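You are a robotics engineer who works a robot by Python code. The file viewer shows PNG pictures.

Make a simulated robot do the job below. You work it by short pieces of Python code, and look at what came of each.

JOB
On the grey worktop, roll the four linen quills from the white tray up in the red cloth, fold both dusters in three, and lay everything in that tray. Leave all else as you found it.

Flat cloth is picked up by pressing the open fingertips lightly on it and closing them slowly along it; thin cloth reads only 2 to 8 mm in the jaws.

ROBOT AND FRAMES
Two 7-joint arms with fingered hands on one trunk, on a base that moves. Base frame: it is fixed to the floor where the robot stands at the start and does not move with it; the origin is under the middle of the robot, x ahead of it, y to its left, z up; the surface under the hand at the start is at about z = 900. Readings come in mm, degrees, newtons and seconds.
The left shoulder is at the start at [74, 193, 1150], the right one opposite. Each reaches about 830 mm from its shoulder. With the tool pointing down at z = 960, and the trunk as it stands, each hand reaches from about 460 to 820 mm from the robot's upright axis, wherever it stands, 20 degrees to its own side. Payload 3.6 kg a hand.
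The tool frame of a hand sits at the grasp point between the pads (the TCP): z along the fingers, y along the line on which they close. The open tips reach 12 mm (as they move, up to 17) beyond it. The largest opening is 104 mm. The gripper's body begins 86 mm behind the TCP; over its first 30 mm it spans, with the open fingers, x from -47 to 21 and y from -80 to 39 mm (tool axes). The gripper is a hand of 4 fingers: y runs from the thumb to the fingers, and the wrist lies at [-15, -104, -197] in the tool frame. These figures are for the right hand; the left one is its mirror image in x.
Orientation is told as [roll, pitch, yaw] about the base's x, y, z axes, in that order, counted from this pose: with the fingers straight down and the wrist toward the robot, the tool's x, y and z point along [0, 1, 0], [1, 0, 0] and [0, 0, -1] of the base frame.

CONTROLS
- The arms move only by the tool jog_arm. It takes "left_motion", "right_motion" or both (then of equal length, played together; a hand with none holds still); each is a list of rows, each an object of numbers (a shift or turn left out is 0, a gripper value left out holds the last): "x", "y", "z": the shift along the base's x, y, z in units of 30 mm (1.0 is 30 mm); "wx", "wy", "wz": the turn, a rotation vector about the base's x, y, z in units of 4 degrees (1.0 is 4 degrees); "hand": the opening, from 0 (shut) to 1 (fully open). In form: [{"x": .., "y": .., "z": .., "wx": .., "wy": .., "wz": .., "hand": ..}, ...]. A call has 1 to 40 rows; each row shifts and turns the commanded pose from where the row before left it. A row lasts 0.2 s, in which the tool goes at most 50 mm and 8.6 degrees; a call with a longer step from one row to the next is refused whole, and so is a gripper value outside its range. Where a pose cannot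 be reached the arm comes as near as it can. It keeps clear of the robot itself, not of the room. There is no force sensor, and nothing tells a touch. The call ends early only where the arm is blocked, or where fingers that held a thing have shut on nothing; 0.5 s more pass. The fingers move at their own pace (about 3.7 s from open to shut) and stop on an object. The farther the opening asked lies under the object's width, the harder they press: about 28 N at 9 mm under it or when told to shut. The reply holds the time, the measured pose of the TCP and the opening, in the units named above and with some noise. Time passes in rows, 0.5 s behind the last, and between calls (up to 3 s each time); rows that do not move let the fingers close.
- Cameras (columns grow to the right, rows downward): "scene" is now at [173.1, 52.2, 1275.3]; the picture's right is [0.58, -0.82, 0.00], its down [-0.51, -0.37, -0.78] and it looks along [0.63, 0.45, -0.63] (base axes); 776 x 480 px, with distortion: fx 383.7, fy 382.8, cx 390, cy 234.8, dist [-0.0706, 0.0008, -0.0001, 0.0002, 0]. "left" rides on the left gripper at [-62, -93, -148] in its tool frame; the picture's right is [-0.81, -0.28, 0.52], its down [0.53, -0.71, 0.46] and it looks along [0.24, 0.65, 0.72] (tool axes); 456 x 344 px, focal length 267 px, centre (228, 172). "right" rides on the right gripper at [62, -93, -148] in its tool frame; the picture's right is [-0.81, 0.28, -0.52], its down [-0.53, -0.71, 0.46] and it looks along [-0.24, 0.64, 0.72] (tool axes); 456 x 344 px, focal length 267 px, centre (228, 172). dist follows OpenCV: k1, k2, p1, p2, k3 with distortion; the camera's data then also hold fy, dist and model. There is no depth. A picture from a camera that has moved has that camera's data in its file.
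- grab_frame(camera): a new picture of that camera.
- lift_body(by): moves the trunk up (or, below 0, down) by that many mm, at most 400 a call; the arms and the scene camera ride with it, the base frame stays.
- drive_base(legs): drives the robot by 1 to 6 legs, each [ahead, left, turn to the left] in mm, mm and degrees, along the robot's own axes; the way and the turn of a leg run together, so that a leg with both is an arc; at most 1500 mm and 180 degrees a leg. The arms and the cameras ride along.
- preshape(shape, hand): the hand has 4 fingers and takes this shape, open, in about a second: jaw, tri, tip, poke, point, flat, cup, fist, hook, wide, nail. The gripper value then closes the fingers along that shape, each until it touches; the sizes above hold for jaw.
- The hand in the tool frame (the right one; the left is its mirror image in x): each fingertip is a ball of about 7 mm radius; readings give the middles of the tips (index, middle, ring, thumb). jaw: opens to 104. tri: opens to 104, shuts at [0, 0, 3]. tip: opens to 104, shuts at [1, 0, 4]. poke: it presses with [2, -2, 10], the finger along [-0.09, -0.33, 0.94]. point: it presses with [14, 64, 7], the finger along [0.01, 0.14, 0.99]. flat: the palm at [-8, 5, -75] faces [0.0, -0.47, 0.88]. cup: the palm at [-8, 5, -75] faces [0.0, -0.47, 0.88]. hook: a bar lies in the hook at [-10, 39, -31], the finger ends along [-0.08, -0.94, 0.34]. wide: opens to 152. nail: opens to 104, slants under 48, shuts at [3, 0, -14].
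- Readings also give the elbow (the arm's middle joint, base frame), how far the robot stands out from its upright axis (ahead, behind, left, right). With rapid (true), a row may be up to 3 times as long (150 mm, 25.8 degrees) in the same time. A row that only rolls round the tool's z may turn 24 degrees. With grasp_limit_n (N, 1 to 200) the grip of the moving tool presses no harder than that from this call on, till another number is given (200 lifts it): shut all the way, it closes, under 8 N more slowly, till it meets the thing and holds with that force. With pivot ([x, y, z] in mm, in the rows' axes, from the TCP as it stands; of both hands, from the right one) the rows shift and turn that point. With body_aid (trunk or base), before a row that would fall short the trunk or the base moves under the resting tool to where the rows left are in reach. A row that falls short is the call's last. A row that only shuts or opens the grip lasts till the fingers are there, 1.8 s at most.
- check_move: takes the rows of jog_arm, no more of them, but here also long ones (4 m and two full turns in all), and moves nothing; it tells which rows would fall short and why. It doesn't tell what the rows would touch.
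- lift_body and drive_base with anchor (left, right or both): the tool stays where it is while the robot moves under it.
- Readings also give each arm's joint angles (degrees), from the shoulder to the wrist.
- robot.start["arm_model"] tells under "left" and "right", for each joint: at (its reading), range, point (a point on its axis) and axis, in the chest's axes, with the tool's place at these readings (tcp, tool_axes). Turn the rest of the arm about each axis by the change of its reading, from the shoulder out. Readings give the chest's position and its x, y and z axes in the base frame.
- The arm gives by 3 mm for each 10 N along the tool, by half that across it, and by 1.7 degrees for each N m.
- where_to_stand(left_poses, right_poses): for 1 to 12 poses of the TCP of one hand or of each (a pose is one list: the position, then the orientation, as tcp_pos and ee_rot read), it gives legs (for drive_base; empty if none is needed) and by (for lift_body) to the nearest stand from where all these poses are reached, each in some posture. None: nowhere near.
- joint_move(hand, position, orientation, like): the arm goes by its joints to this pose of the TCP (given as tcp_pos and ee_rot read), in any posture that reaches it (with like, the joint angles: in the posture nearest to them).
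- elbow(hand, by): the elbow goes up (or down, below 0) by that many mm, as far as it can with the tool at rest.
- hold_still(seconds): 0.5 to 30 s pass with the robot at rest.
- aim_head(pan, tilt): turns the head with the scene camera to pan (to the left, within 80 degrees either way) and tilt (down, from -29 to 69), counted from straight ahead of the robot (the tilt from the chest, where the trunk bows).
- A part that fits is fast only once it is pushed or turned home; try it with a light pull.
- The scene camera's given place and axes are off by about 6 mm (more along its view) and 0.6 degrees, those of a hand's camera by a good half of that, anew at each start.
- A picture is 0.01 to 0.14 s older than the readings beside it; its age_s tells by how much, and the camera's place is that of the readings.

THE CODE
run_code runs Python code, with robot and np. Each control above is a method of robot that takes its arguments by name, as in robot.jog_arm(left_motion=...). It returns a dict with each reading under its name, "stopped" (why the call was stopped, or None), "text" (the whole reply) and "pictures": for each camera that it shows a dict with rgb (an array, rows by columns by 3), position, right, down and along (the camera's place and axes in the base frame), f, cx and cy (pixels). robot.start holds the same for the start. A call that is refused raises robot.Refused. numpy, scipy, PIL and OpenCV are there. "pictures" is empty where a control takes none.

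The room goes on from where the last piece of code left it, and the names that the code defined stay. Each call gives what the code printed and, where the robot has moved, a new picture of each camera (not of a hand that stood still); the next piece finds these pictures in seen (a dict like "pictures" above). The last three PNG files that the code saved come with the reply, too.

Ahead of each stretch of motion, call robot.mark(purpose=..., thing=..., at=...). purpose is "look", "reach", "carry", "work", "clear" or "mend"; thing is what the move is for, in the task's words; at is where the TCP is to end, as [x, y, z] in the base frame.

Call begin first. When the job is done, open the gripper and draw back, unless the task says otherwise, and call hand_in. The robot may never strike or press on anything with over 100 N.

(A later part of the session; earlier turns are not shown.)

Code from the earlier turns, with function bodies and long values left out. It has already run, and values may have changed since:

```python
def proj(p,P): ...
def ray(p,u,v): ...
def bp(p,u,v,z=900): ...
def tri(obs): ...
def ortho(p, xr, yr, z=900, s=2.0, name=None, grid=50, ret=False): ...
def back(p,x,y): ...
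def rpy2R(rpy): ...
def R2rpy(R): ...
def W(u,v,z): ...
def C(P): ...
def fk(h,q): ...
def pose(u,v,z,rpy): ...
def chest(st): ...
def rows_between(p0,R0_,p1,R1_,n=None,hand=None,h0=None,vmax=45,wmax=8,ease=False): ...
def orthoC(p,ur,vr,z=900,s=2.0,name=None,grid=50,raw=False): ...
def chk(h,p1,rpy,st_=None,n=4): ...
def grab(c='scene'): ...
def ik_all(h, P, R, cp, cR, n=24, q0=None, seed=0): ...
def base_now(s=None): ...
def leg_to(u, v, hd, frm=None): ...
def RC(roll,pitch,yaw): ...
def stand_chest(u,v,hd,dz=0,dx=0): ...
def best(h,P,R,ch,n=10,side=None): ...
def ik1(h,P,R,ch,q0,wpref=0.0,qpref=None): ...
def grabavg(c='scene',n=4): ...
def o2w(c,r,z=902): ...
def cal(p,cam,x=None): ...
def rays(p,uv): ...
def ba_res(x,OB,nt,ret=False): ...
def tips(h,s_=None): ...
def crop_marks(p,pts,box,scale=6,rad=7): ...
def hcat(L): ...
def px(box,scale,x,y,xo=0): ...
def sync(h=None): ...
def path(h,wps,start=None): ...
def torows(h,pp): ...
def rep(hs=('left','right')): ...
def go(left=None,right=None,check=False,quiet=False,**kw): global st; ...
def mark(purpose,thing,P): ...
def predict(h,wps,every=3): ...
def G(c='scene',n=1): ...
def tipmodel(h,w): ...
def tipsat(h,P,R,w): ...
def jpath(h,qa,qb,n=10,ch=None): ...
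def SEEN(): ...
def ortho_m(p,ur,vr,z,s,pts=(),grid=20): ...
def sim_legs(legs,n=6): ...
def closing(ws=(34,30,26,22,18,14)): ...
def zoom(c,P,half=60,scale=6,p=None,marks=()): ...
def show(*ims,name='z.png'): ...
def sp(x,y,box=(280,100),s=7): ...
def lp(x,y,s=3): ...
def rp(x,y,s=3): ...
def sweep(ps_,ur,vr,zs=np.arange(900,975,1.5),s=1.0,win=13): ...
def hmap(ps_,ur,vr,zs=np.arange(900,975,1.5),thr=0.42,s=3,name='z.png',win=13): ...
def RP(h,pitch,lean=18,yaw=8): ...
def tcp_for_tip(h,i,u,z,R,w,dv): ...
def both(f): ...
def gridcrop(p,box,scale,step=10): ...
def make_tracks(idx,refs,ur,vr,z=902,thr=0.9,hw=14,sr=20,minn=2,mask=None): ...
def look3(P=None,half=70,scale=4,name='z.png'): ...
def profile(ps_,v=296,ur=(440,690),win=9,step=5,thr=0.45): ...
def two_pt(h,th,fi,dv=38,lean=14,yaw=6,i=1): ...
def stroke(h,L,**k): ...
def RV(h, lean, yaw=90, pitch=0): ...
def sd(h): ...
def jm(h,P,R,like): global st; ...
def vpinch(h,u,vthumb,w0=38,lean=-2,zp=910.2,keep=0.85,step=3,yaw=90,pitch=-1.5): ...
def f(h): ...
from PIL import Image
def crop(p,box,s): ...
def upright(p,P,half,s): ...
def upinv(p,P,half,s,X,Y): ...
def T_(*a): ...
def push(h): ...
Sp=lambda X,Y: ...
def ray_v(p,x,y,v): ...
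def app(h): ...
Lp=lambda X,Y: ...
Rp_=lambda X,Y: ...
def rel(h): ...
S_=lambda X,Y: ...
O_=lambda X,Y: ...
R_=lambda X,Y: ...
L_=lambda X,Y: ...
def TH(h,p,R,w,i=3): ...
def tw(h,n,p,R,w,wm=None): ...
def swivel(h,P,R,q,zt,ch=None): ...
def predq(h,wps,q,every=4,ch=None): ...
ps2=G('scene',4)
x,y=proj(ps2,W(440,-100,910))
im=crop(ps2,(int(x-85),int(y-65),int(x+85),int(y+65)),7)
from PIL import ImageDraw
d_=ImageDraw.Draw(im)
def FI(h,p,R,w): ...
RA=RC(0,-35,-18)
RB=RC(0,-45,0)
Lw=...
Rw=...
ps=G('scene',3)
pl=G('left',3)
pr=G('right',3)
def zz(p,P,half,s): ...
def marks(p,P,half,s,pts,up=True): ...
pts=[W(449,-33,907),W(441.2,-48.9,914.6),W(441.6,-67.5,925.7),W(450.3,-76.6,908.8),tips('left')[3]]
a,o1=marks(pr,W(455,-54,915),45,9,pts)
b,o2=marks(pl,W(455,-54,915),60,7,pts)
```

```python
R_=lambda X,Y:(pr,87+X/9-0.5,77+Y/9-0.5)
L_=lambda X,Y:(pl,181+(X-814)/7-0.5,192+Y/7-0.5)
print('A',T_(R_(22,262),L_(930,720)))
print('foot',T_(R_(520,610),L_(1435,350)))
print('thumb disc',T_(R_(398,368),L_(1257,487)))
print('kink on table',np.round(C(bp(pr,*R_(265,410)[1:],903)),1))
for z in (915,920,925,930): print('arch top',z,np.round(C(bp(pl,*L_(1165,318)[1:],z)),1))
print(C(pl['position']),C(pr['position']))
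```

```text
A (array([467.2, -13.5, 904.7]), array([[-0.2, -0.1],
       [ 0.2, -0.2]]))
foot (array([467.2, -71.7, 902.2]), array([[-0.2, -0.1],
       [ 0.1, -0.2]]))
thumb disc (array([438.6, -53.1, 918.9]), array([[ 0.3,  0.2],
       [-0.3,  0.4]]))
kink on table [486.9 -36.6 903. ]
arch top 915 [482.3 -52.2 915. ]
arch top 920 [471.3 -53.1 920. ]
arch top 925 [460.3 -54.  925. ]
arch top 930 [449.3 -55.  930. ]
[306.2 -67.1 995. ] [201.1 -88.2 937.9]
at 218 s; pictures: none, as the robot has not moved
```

```python
RA2=RC(0,-50,-18)
Lw=[tw('left',3,(456,-56,910.5),RA2,34),tw('left',2,(464,-56,910.5),RA2,24),tw('left',2,(469,-56,912),RA2,13),tw('left',2,(469,-56,915),RA2,0),(2,None,None,0)]
def fw(h,n,p,R,w): return (n,FI(h,p,R,w),R,w)
Rw=[fw('right',2,(394,-148.5,908.8),RB,44),fw('right',2,(385,-148,908.5),RB,35),fw('right',2,(377,-147.5,908.5),RB,25),fw('right',2,(371,-147,908.3),RB,14),fw('right',2,(368,-147,908.5),RB,0),(1,None,None,0)]
mark('reach','yellow duster corners',Lw[-2][1])
ok=go(left=Lw,right=Rw,grasp_limit_n=15)
ps=G('scene',3);pl=G('left',3);pr=G('right',3)
a,o1=marks(pr,W(470,-56,920),45,7,[]);b,o2=marks(pl,W(470,-56,920),60,5,[]);c,o3=marks(ps,W(370,-147,905),40,7,[])
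show(a,b,c)
```

```text
left tcp [471.2 -55.7 923.4] rpy [  0.4 -50.1 -18.5] w 0.0 err [-0.5  1.1  0.3] elbow [ 207.6  297.9 1050. ] q [101.0, 8.0, -102.0, 87.0, -21.0, -65.0, 104.0]
   tips [[474.8, -63.7, 923.0], [479.2, -46.6, 922.7], [480.8, -29.9, 923.0], [469.0, -55.0, 913.4]]
right tcp [ 360.  -144.1  905.8] rpy [ -0.1 -45.    0.2] w 0.0 err [-0.2  0.4 -0.6] elbow [   7.2 -392.6 1072. ] q [79.0, 72.0, -86.0, 131.0, -34.0, -63.0, 105.0]
   tips [[364.4, -136.4, 904.4], [365.0, -155.1, 904.7], [361.1, -172.2, 905.2], [355.4, -144.5, 896.8]]
t 220.5 chest z 1162.4 stopped None
at 221 s; pictures: scene, right, left, z.png
```

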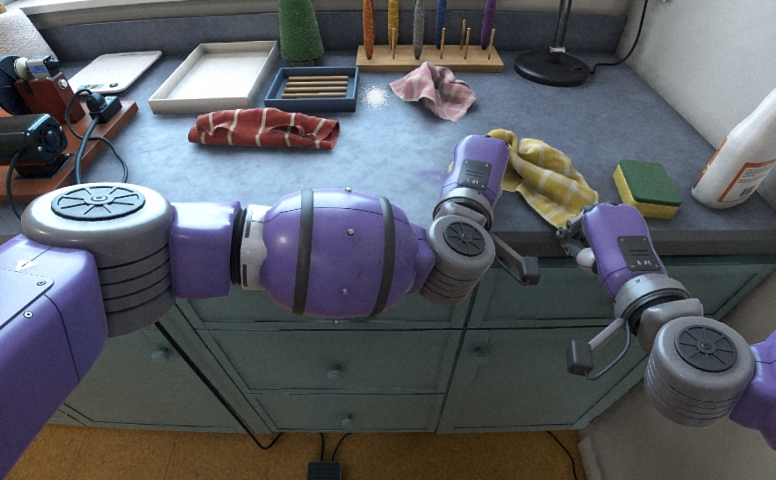

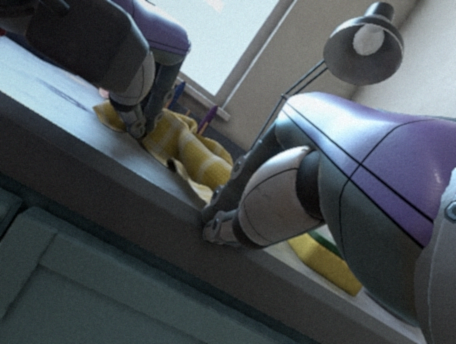

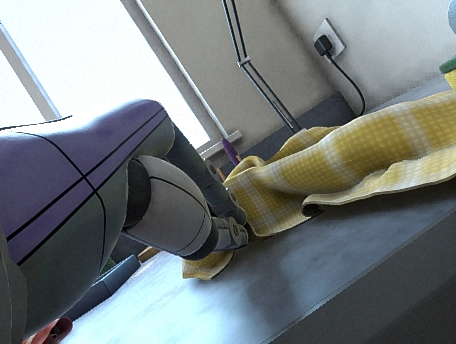

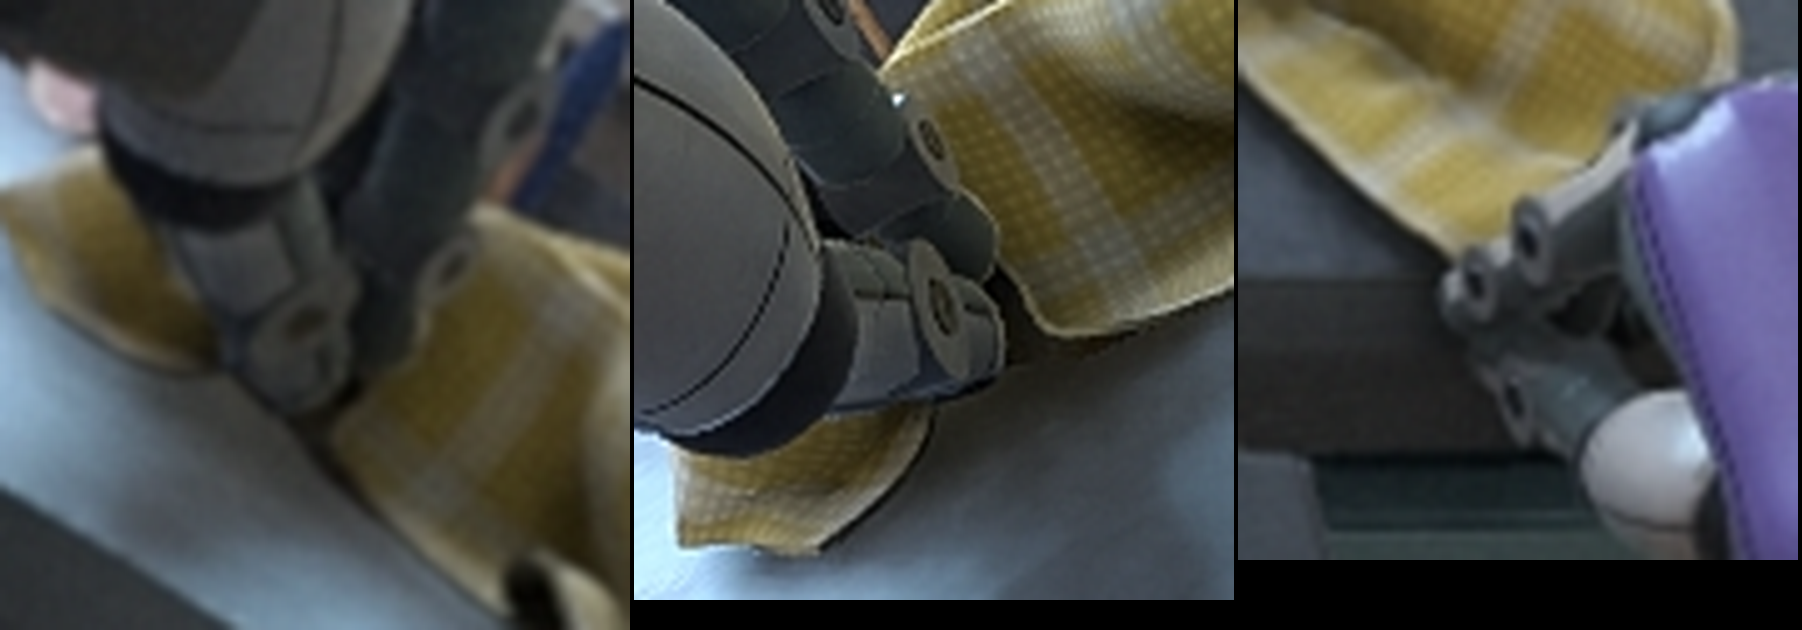

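```python
pl=G('left',5);pr=G('right',5);ps=G('scene',5)
def bright(im,g=0.65): return (255*(np.array(im)/255.)**g).astype(np.uint8)
a=bright(upright(pr,W(400,-120,905),90,8));b=bright(upright(pl,W(460,-70,910),130,5))
Image.fromarray(a).save('a.png');Image.fromarray(b).save('b.png')
c,o3=marks(ps,W(420,-110,905),70,7,[W(373,-147.5,906.3),W(404,-123.7,909.6),W(435.1,-110.5,907.1),W(401.2,-181.6,908.3),W(454.8,-101.8,913)])
show(c)
```

```text
at 221 s; pictures: a.png, b.png, z.png
```

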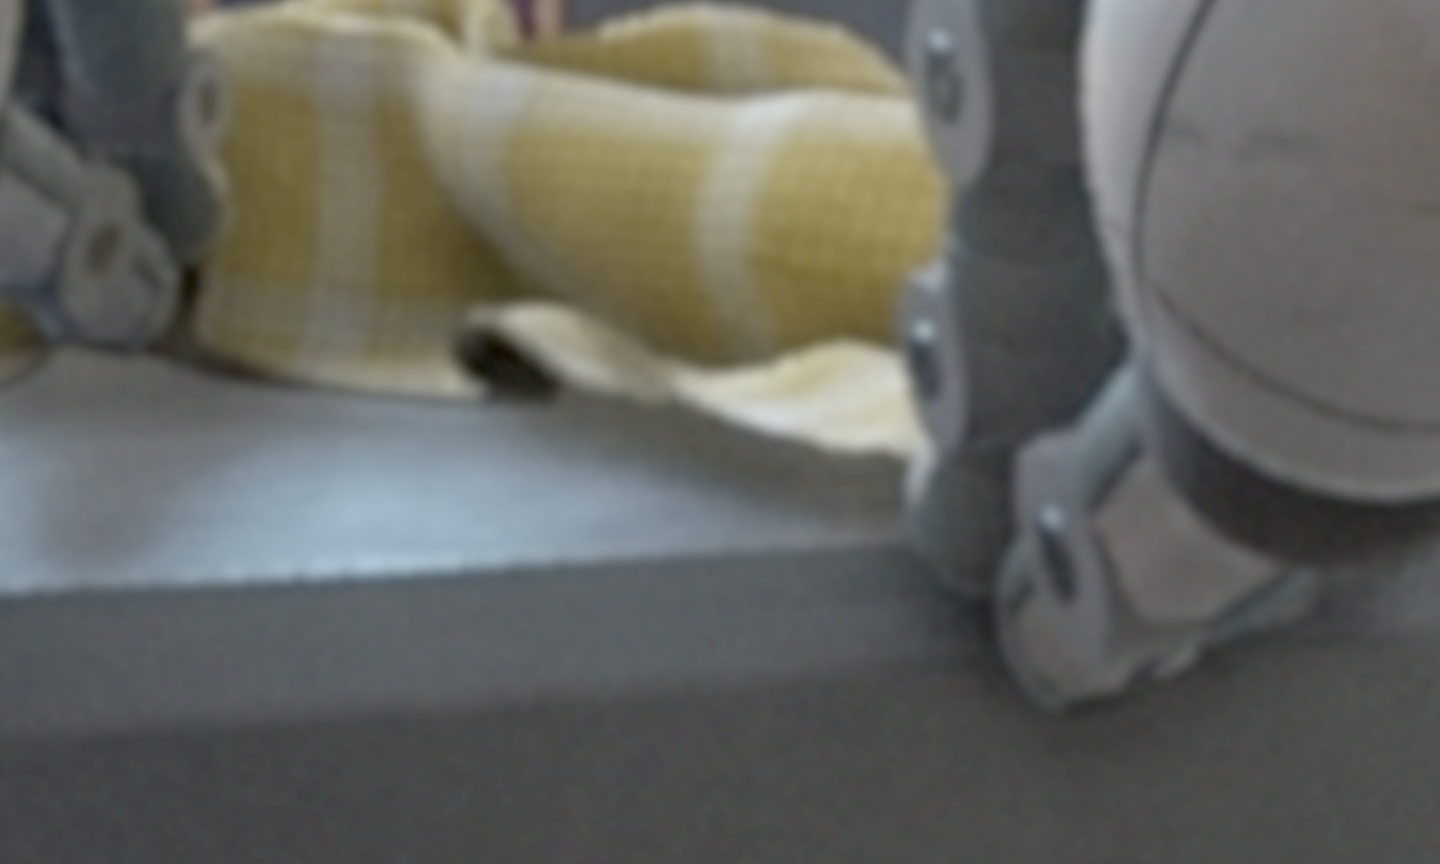

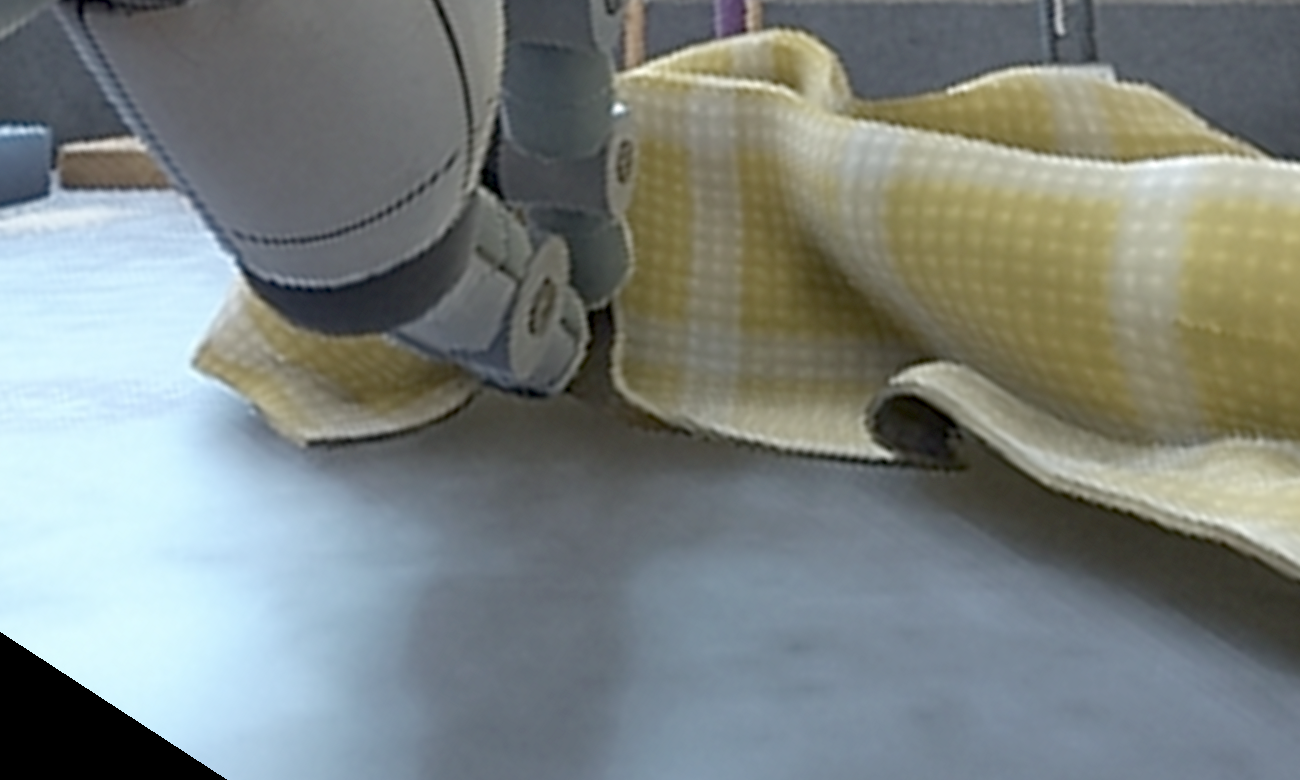

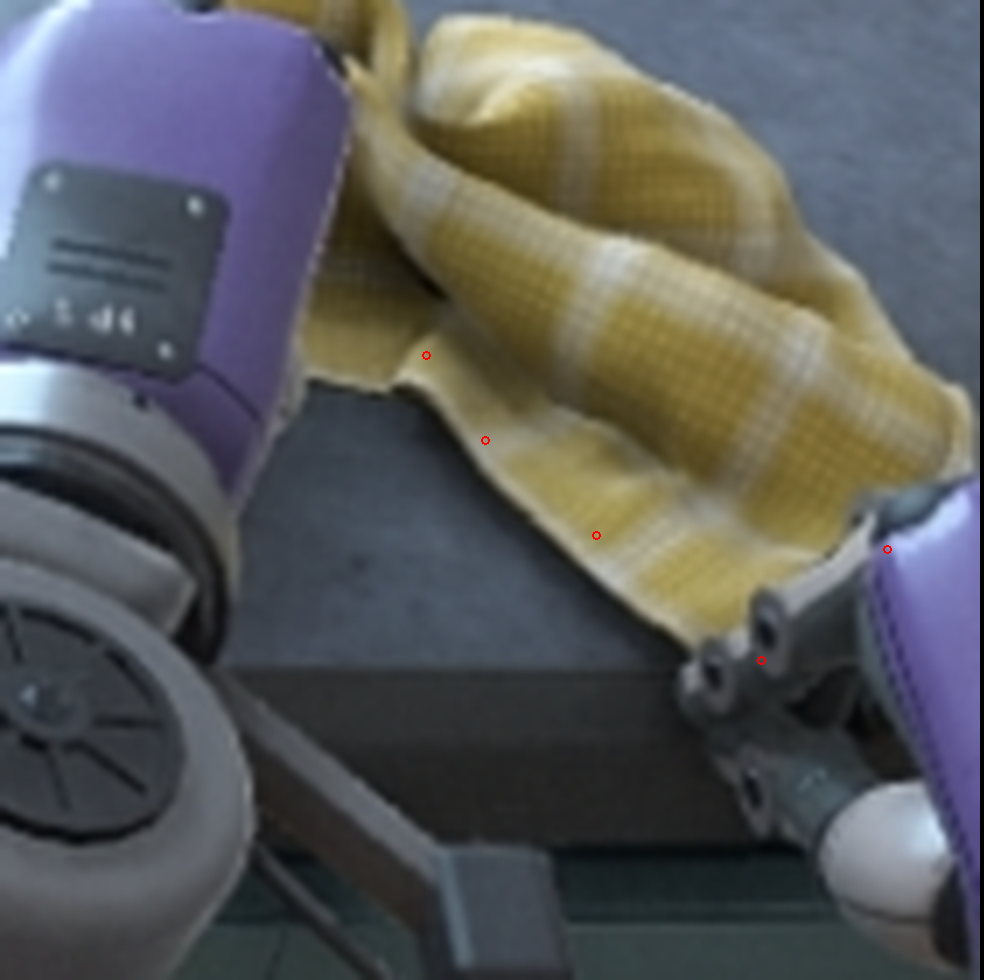

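```python
a,o1=marks(pr,W(475,-30,910),40,10,[]);b,o2=marks(pl,W(475,-30,910),60,7,[])
show(bright(a),bright(b));print(o1,o2)
```

```text
(72, 77) (149, 202)
at 221 s; pictures: z.png
```

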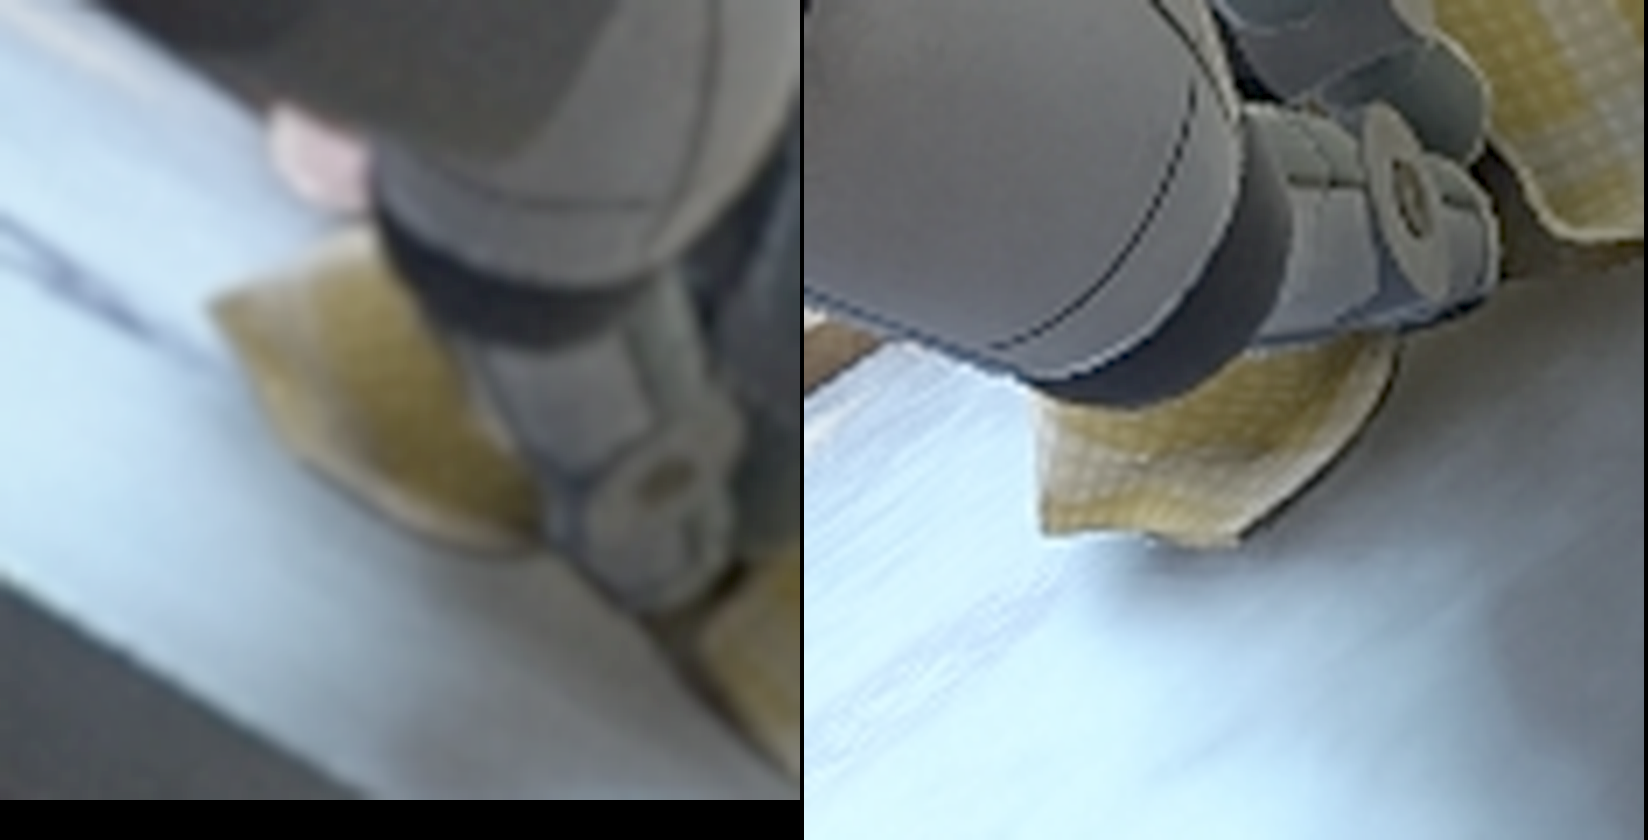

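```python
R_=lambda X,Y:(pr,72+X/10-0.5,77+Y/10-0.5)
L_=lambda X,Y:(pl,149+(X-804)/7-0.5,202+Y/7-0.5)
print('A',T_(R_(292,455),L_(1240,545)),'next',T_(R_(205,305),L_(1042,532)))
RA3=RC(0,-8,-12)
Lw=[tw('left',2,(455,-53,917),RA2,12),tw('left',6,(440,-30,940),RA3,44)]
Rw=[fw('right',3,(366,-147,916),RB,18),fw('right',5,(398,-149,921),RB,44)]
mark('mend','yellow duster corners',Lw[-1][1])
ok=go(left=Lw,right=Rw)
ps=G('scene',4);pl=G('left',4);pr=G('right',4)
a=bright(upright(pr,W(400,-110,905),130,5));b=bright(upright(pl,W(470,-50,910),110,5))
Image.fromarray(a).save('a.png');Image.fromarray(b).save('b.png')
c,o3=marks(ps,W(420,-90,905),80,6,[]);show(c);print(o3)
```

```text
A (array([474.8, -24. , 900. ]), array([[ 0.5,  0.2],
       [-0.5,  0.5]])) next (array([522.4,   3.3, 901.8]), array([[-0.3, -0.2],
       [ 0.4, -0.2]]))
left tcp [467.1 -34.9 947. ] rpy [ -0.1  -7.8 -12.3] w 41.9 err [-0.8  0.7  0.4] elbow [ 225.   272.1 1133. ] q [116.0, 4.0, -89.0, 75.0, 46.0, -68.0, 68.0]
   tips [[494.3, -46.8, 946.8], [498.3, -30.4, 947.1], [500.5, -14.7, 950.6], [438.5, -29.1, 939.8]]
right tcp [ 374.6 -146.1  903.6] rpy [ -0.1 -45.    0.2] w 42.9 err [ 0.1  0.4 -0.8] elbow [  12.9 -389.6 1069. ] q [79.0, 70.0, -85.0, 128.0, -32.0, -61.0, 105.0]
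   tips [[397.7, -139.8, 921.3], [398.3, -157.6, 920.9], [396.9, -172.5, 924.7], [355.7, -145.7, 880.6]]
t 222.9 chest z 1161.9 stopped None
(436, 126)
at 223 s; pictures: scene, right, left, a.png, b.png, z.png
```

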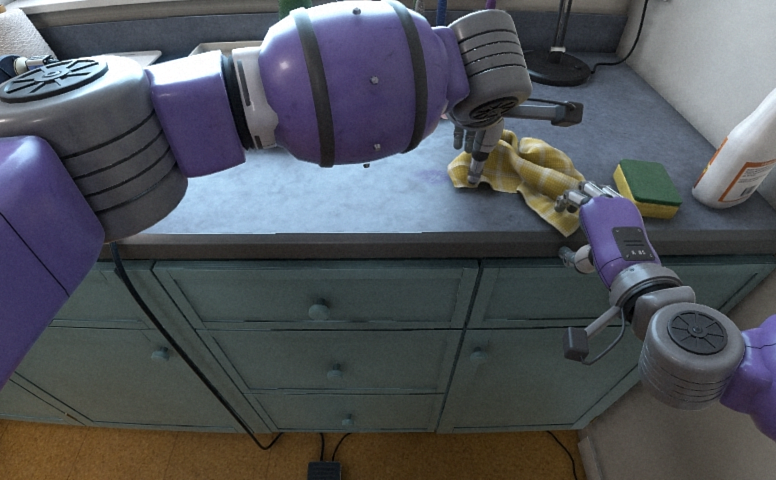

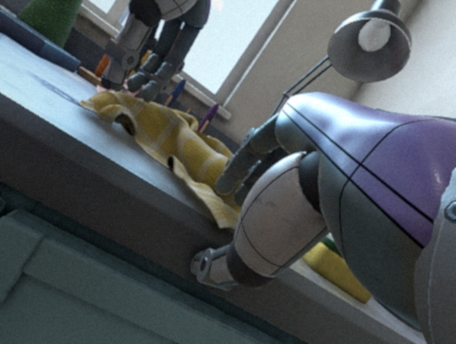

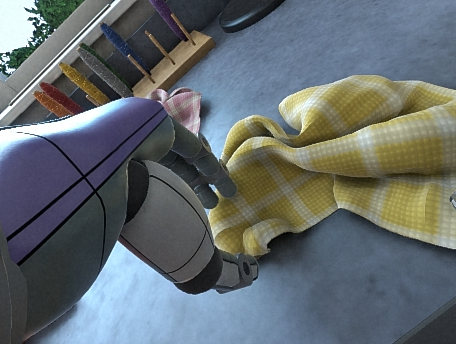

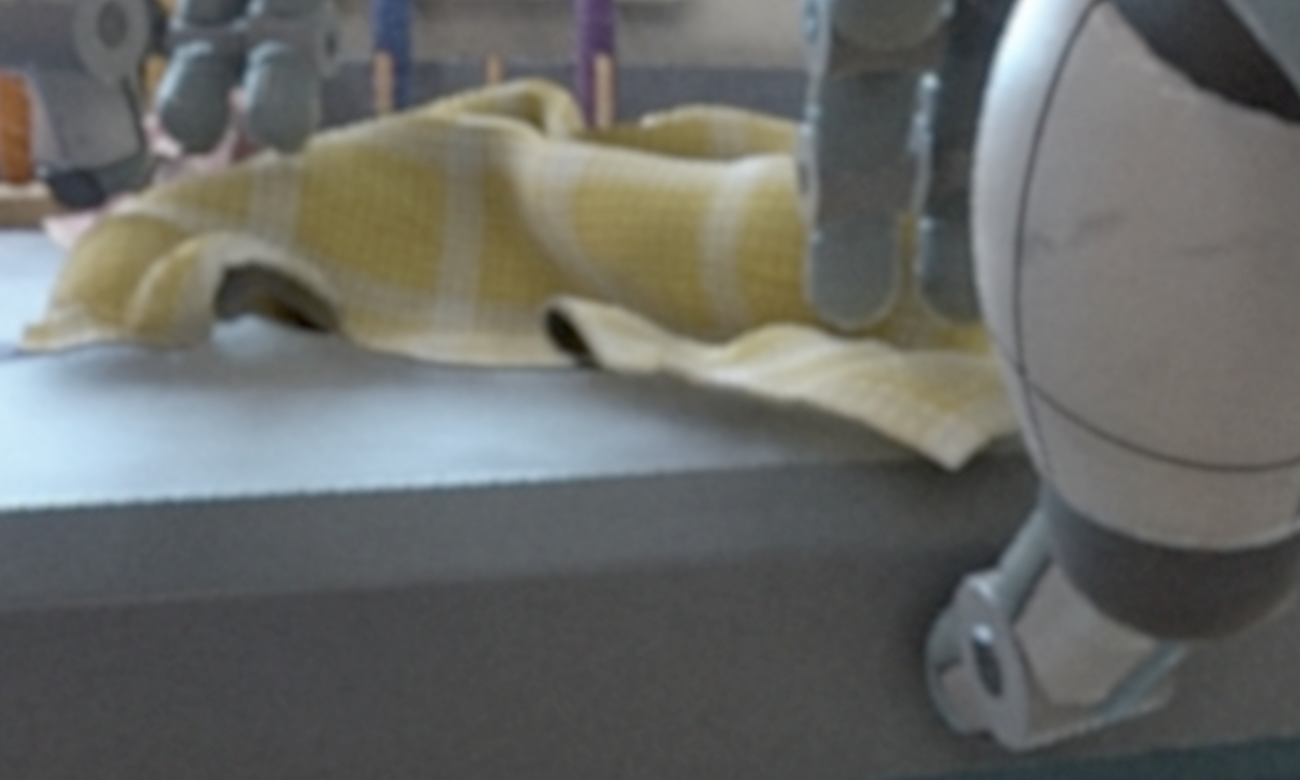

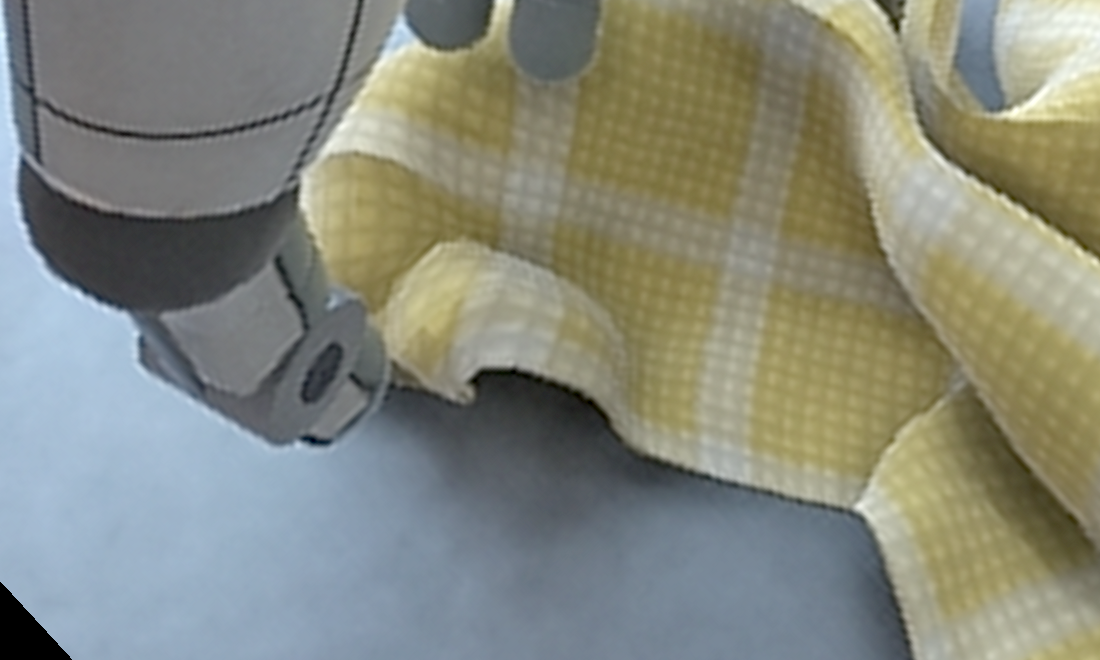

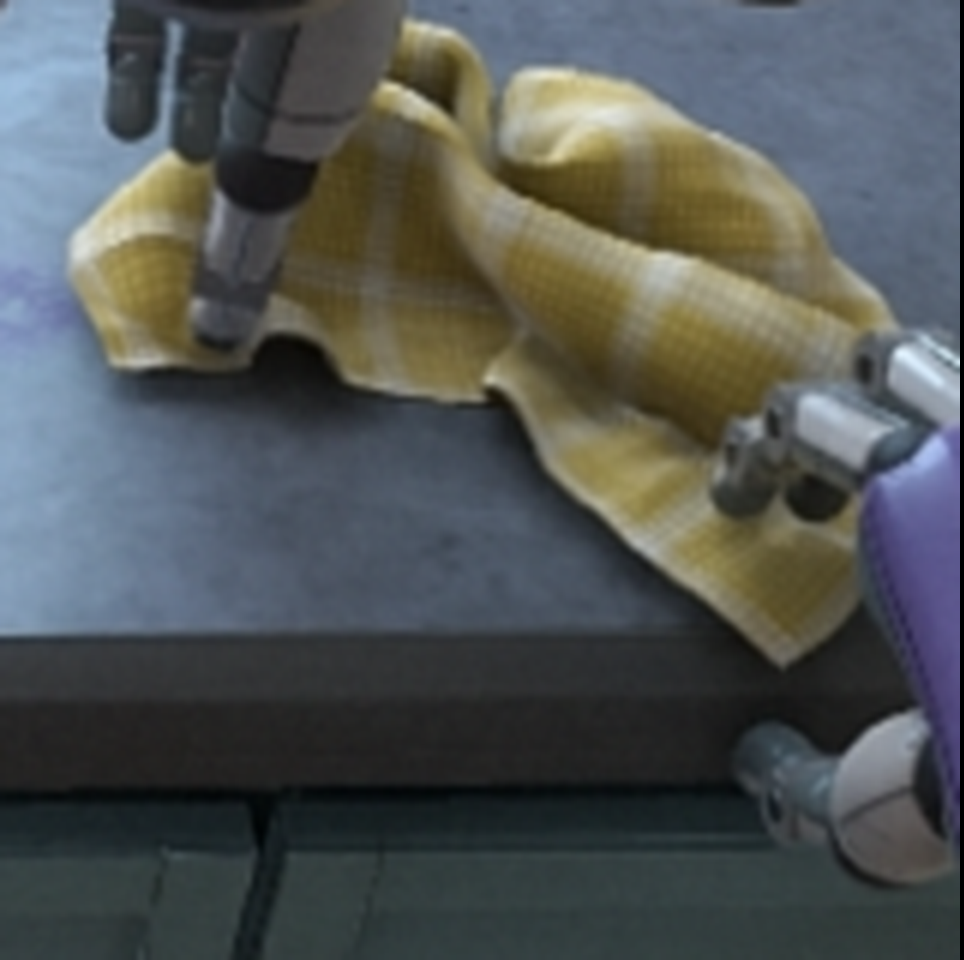

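```python
S_=lambda X,Y:(ps,436+X/6-0.5,126+Y/6-0.5)
R_=lambda X,Y:(pr,*upinv(pr,W(400,-110,905),130,5,X-2.5,Y-2.5))
print('A',T_(S_(113,368),R_(25,350)))
print('A foot',T_(S_(248,366),R_(200,342)))
print('arch',T_(S_(262,338),R_(228,268)))
print('foot2',T_(S_(350,388),R_(355,342)))
print('side',T_(S_(72,262),R_(62,285)))
print('B',T_(S_(783,665),R_(955,468)))
print('B stripe',T_(S_(645,555),R_(790,400)))
Hh,Cf=sweep([pl,pr,ps],(440,540),(-90,10),zs=np.arange(900,960,1.5),win=9)
print(Hh.shape)
for u in range(520,455,-10): print(u,[int(Hh[540-u,10-v]-900) if Cf[540-u,10-v]>0.3 else -1 for v in range(0,-81,-10)])
```

```text
A (array([463.2,  -9. , 905. ]), array([[-0.,  0.],
       [ 0., -0.]]))
A foot (array([459.1, -39.4, 907.4]), array([[-1.2,  0.8],
       [ 2.5, -0. ]]))
arch (array([457.4, -42.6, 919.1]), array([[ 0.2, -0.1],
       [-0.3, -0. ]]))
foot2 (array([453. , -64.4, 906.6]), array([[-0.3,  0.2],
       [ 0.7,  0. ]]))
side (array([498.5,  -3.7, 911.9]), array([[ 0.8, -0.7],
       [-1.8, -0. ]]))
B (array([ 367. , -145.1,  899.9]), array([[-0.2,  0. ],
       [ 0.4,  0.1]]))
B stripe (array([ 401.2, -127.5,  901.5]), array([[ 2.6, -0.5],
       [-4.6, -0.8]]))
(100, 100)
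520 [-1, 54, -1, -1, -1, -1, 43, -1, -1]
510 [-1, -1, -1, -1, 58, -1, -1, -1, 34]
500 [-1, -1, 45, 46, 46, -1, -1, 12, 15]
490 [-1, 3, 28, -1, 10, -1, -1, -1, 7]
480 [-1, 4, -1, -1, -1, -1, -1, -1, 3]
470 [-1, -1, -1, 49, -1, 19, 18, -1, 3]
460 [-1, -1, -1, 6, 21, 21, 43, 6, 3]
at 223 s; pictures: none, as the robot has not moved
```

```python
Lw=[fw('left',3,(493,-26,928),RC(0,2,-8),44),fw('left',2,(493,-26,907.8),RC(0,2,-8),44),fw('left',5,(420,-5,907.8),RC(0,2,-14),50),
    fw('left',3,(400,3,907.8),RC(0,-16,-16),54),fw('left',3,(382,10,907.8),RC(0,-38,-18),44)]
Rw=[fw('right',2,(399,-147,907.8),RB,44),fw('right',4,(380.5,-146,907.8),RC(0,-42,0),40)]
mark('work','yellow duster corners',Lw[-1][1])
ok=go(left=Lw,right=Rw)
ps=G('scene',4);pl=G('left',4);pr=G('right',4)
a=bright(upright(pr,W(380,-90,905),150,4));b=bright(upright(pl,W(380,-30,905),150,4))
Image.fromarray(a).save('a.png');Image.fromarray(b).save('b.png')
c,o3=marks(ps,W(400,-70,905),90,6,[]);show(c);print(o3)
```

```text
left tcp [356.7  16.  894.6] rpy [  0.  -38.2 -18.2] w 43.2 err [-0.4  0.6  0.4] elbow [ 193.9  373.9 1052. ] q [101.0, 23.0, -106.0, 118.0, -12.0, -80.0, 99.0]
   tips [[378.8, 2.5, 909.1], [384.2, 18.6, 909.6], [388.2, 35.3, 913.0], [336.1, 22.3, 873.6]]
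right tcp [ 357.4 -142.9  893.4] rpy [ -0.1 -42.1   0.2] w 39.6 err [-0.3  0.5 -0.4] elbow [   8.4 -391.8 1069. ] q [78.0, 72.0, -86.0, 131.0, -30.0, -62.0, 104.0]
   tips [[380.3, -136.7, 908.6], [379.8, -153.9, 908.1], [378.7, -171.0, 911.7], [338.7, -143.2, 872.2]]
t 226.5 chest z 1161.6 stopped None
(414, 126)
at 227 s; pictures: scene, right, left, a.png, b.png, z.png
```

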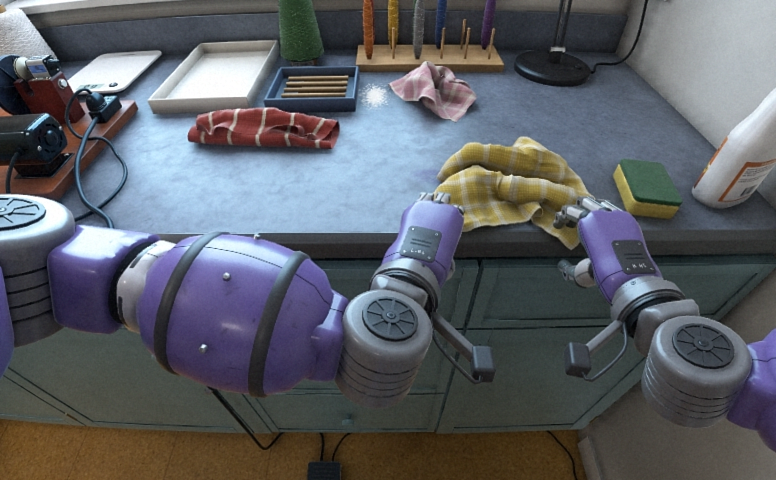

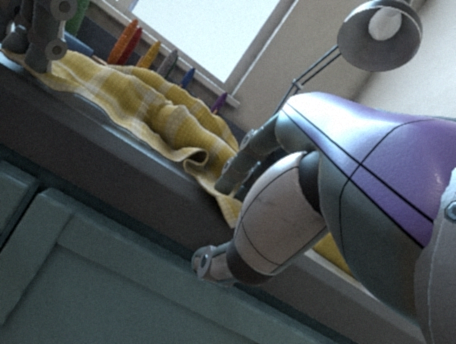

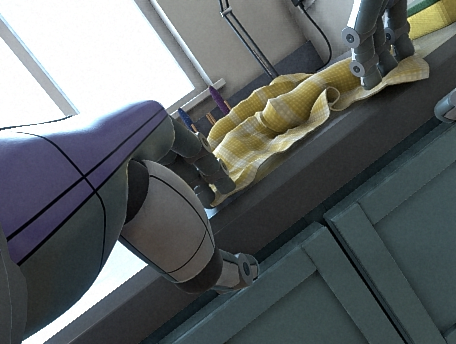

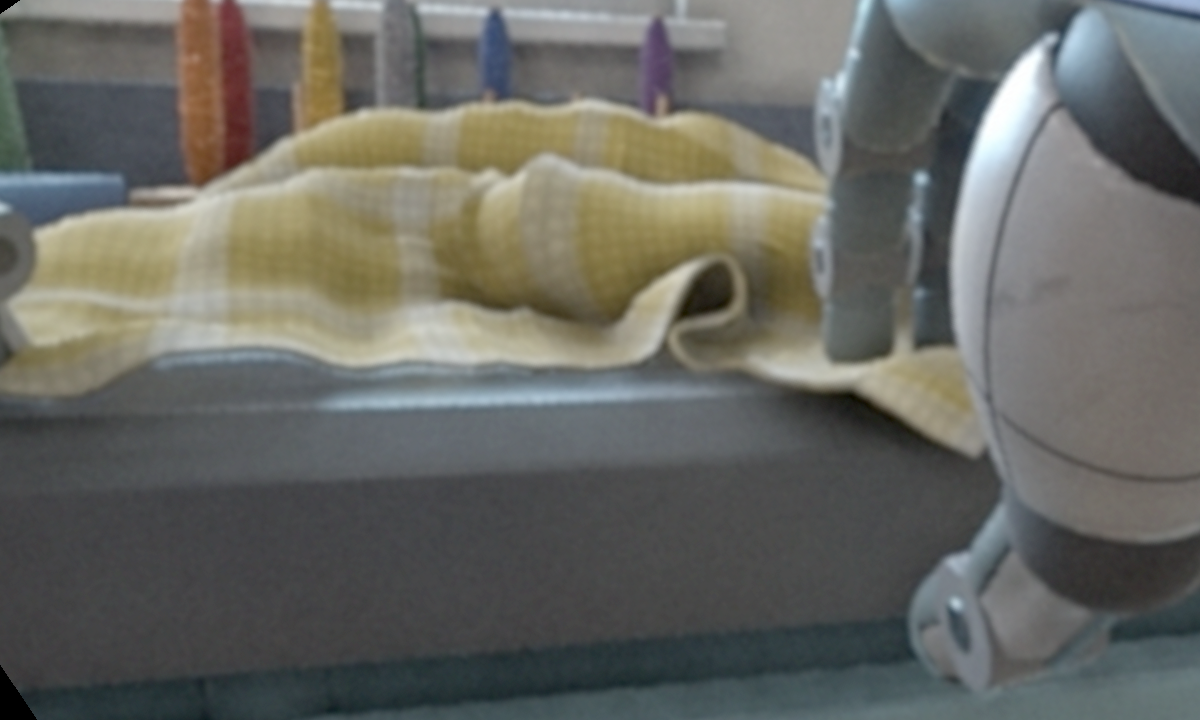

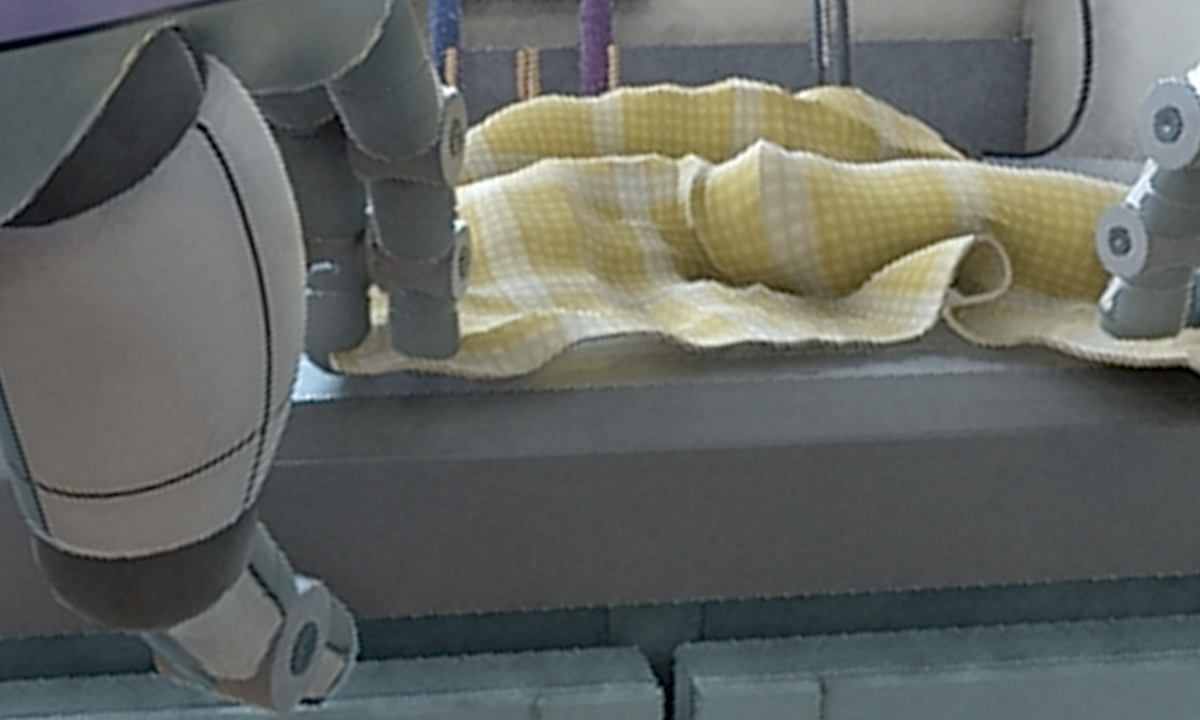

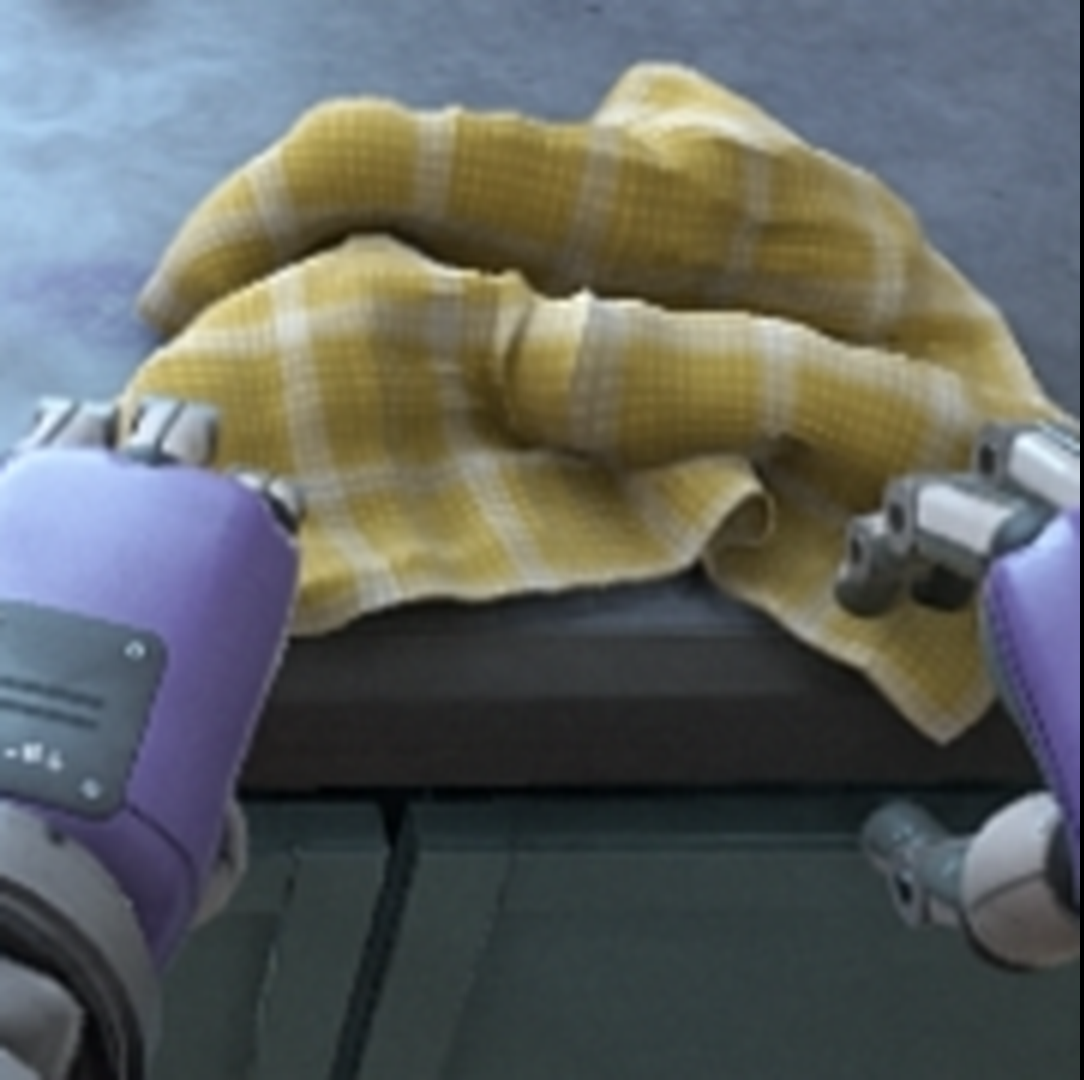

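```python
S_=lambda X,Y:(ps,414+X/6-0.5,126+Y/6-0.5)
R_=lambda X,Y:(pr,*upinv(pr,W(380,-90,905),150,4,X-2,Y-2))
L_=lambda X,Y:(pl,*upinv(pl,W(380,-30,905),150,4,X-2,Y-2))
print('B',T_(S_(942,743),R_(977,457),(pl,429,78)))
print('A',np.round(C(bp(pl,*L_(330,360)[1:],904)),1))
print('A kink',T_(L_(500,378),R_(65,392)))
print('stripe1',T_(L_(590,337),R_(185,348),S_(385,605)))
print('stripe2',T_(L_(745,343),R_(425,362),S_(550,585)))
print('pleat',T_(L_(945,320),R_(672,340),S_(703,562)))
print('cross1',T_(L_(520,297),R_(200,300),S_(322,487)))
print('cross2',T_(L_(700,290),R_(420,308),S_(480,470)))
```

```text
B (array([ 347.5, -147.3,  895.2]), array([[ 0.5,  0.3],
       [ 0.8, -1.2],
       [-0.5,  1.6]]))
A [394.   21.7 904. ]
A kink (array([375.7, -10.2, 903.4]), array([[ 0.3,  0.6],
       [ 0.6, -0.5]]))
stripe1 (array([375.5, -27.2, 910.3]), array([[ 0.8,  0.5],
       [ 1.6, -0.8],
       [-0.5,  0.2]]))
stripe2 (array([384.9, -62.1, 906.2]), array([[ 3.1, -2.1],
       [ 3.3, -0.3],
       [-3.5,  0.5]]))
pleat (array([ 392. , -103. ,  907.2]), array([[ 0.4,  0.6],
       [ 0.1, -0.7],
       [ 0.2, -0.1]]))
cross1 (array([410.8, -18.5, 912.6]), array([[-0.1, -0.6],
       [ 0.3,  0.4],
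       [-0.4,  0.2]]))
cross2 (array([416.7, -57.2, 911.1]), array([[-1.9,  1.5],
       [ 2.4,  0.1],
       [ 0.4,  0.8]]))
at 227 s; pictures: none, as the robot has not moved
```

```python
def edgeclose(h,v,yaw,u0=380):
    return [fw(h,2,(u0,v,907.3),RC(0,-42,yaw),28),fw(h,2,(u0-1,v,907.5),RC(0,-38,yaw),17),fw(h,2,(u0-4,v,909),RC(0,-33,yaw),6),fw(h,2,(u0-7,v,912),RC(0,-32,yaw),0),(1,None,None,0)]
Rw=edgeclose('right',-146,0)
RL=RC(0,-38,-18)
Lw=[fw('left',2,(386,9,922),RL,54),fw('left',2,(409,2,922),RL,56),fw('left',2,(410,2,906.5),RL,56),fw('left',4,(381,5,906.8),RC(0,-40,-18),42)]
mark('work','yellow duster corners',Lw[-1][1])
ok=go(left=Lw,right=Rw)
ps=G('scene',4);pl=G('left',4);pr=G('right',4)
a=bright(upright(pr,W(380,-90,905),150,4));b=bright(upright(pl,W(380,-60,905),190,4))
Image.fromarray(a).save('a.png');Image.fromarray(b).save('b.png')
c,o3=marks(ps,W(400,-70,905),90,6,[]);show(c);print(o3)
```

```text
left tcp [356.6   9.9 893.3] rpy [ -0.1 -40.  -18.1] w 41.2 err [-0.7 -0.1  0.3] elbow [ 193.7  367.8 1046. ] q [100.0, 22.0, -106.0, 117.0, -15.0, -81.0, 100.0]
   tips [[377.7, -3.1, 908.0], [382.9, 13.0, 907.9], [385.7, 30.4, 911.2], [337.5, 16.9, 872.7]]
right tcp [ 364.2 -143.   911.6] rpy [ -0.1 -32.2   0.1] w 0.0 err [-0.7  0.5 -0.1] elbow [  17.2 -393.5 1092. ] q [89.0, 72.0, -85.0, 133.0, -6.0, -60.0, 92.0]
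   tips [[368.6, -138.0, 909.6], [366.9, -154.3, 909.0], [365.2, -171.1, 910.5], [359.4, -143.8, 904.3]]
t 229.8 chest z 1161.4 stopped None
(415, 126)
at 230 s; pictures: scene, right, left, a.png, b.png, z.png
```

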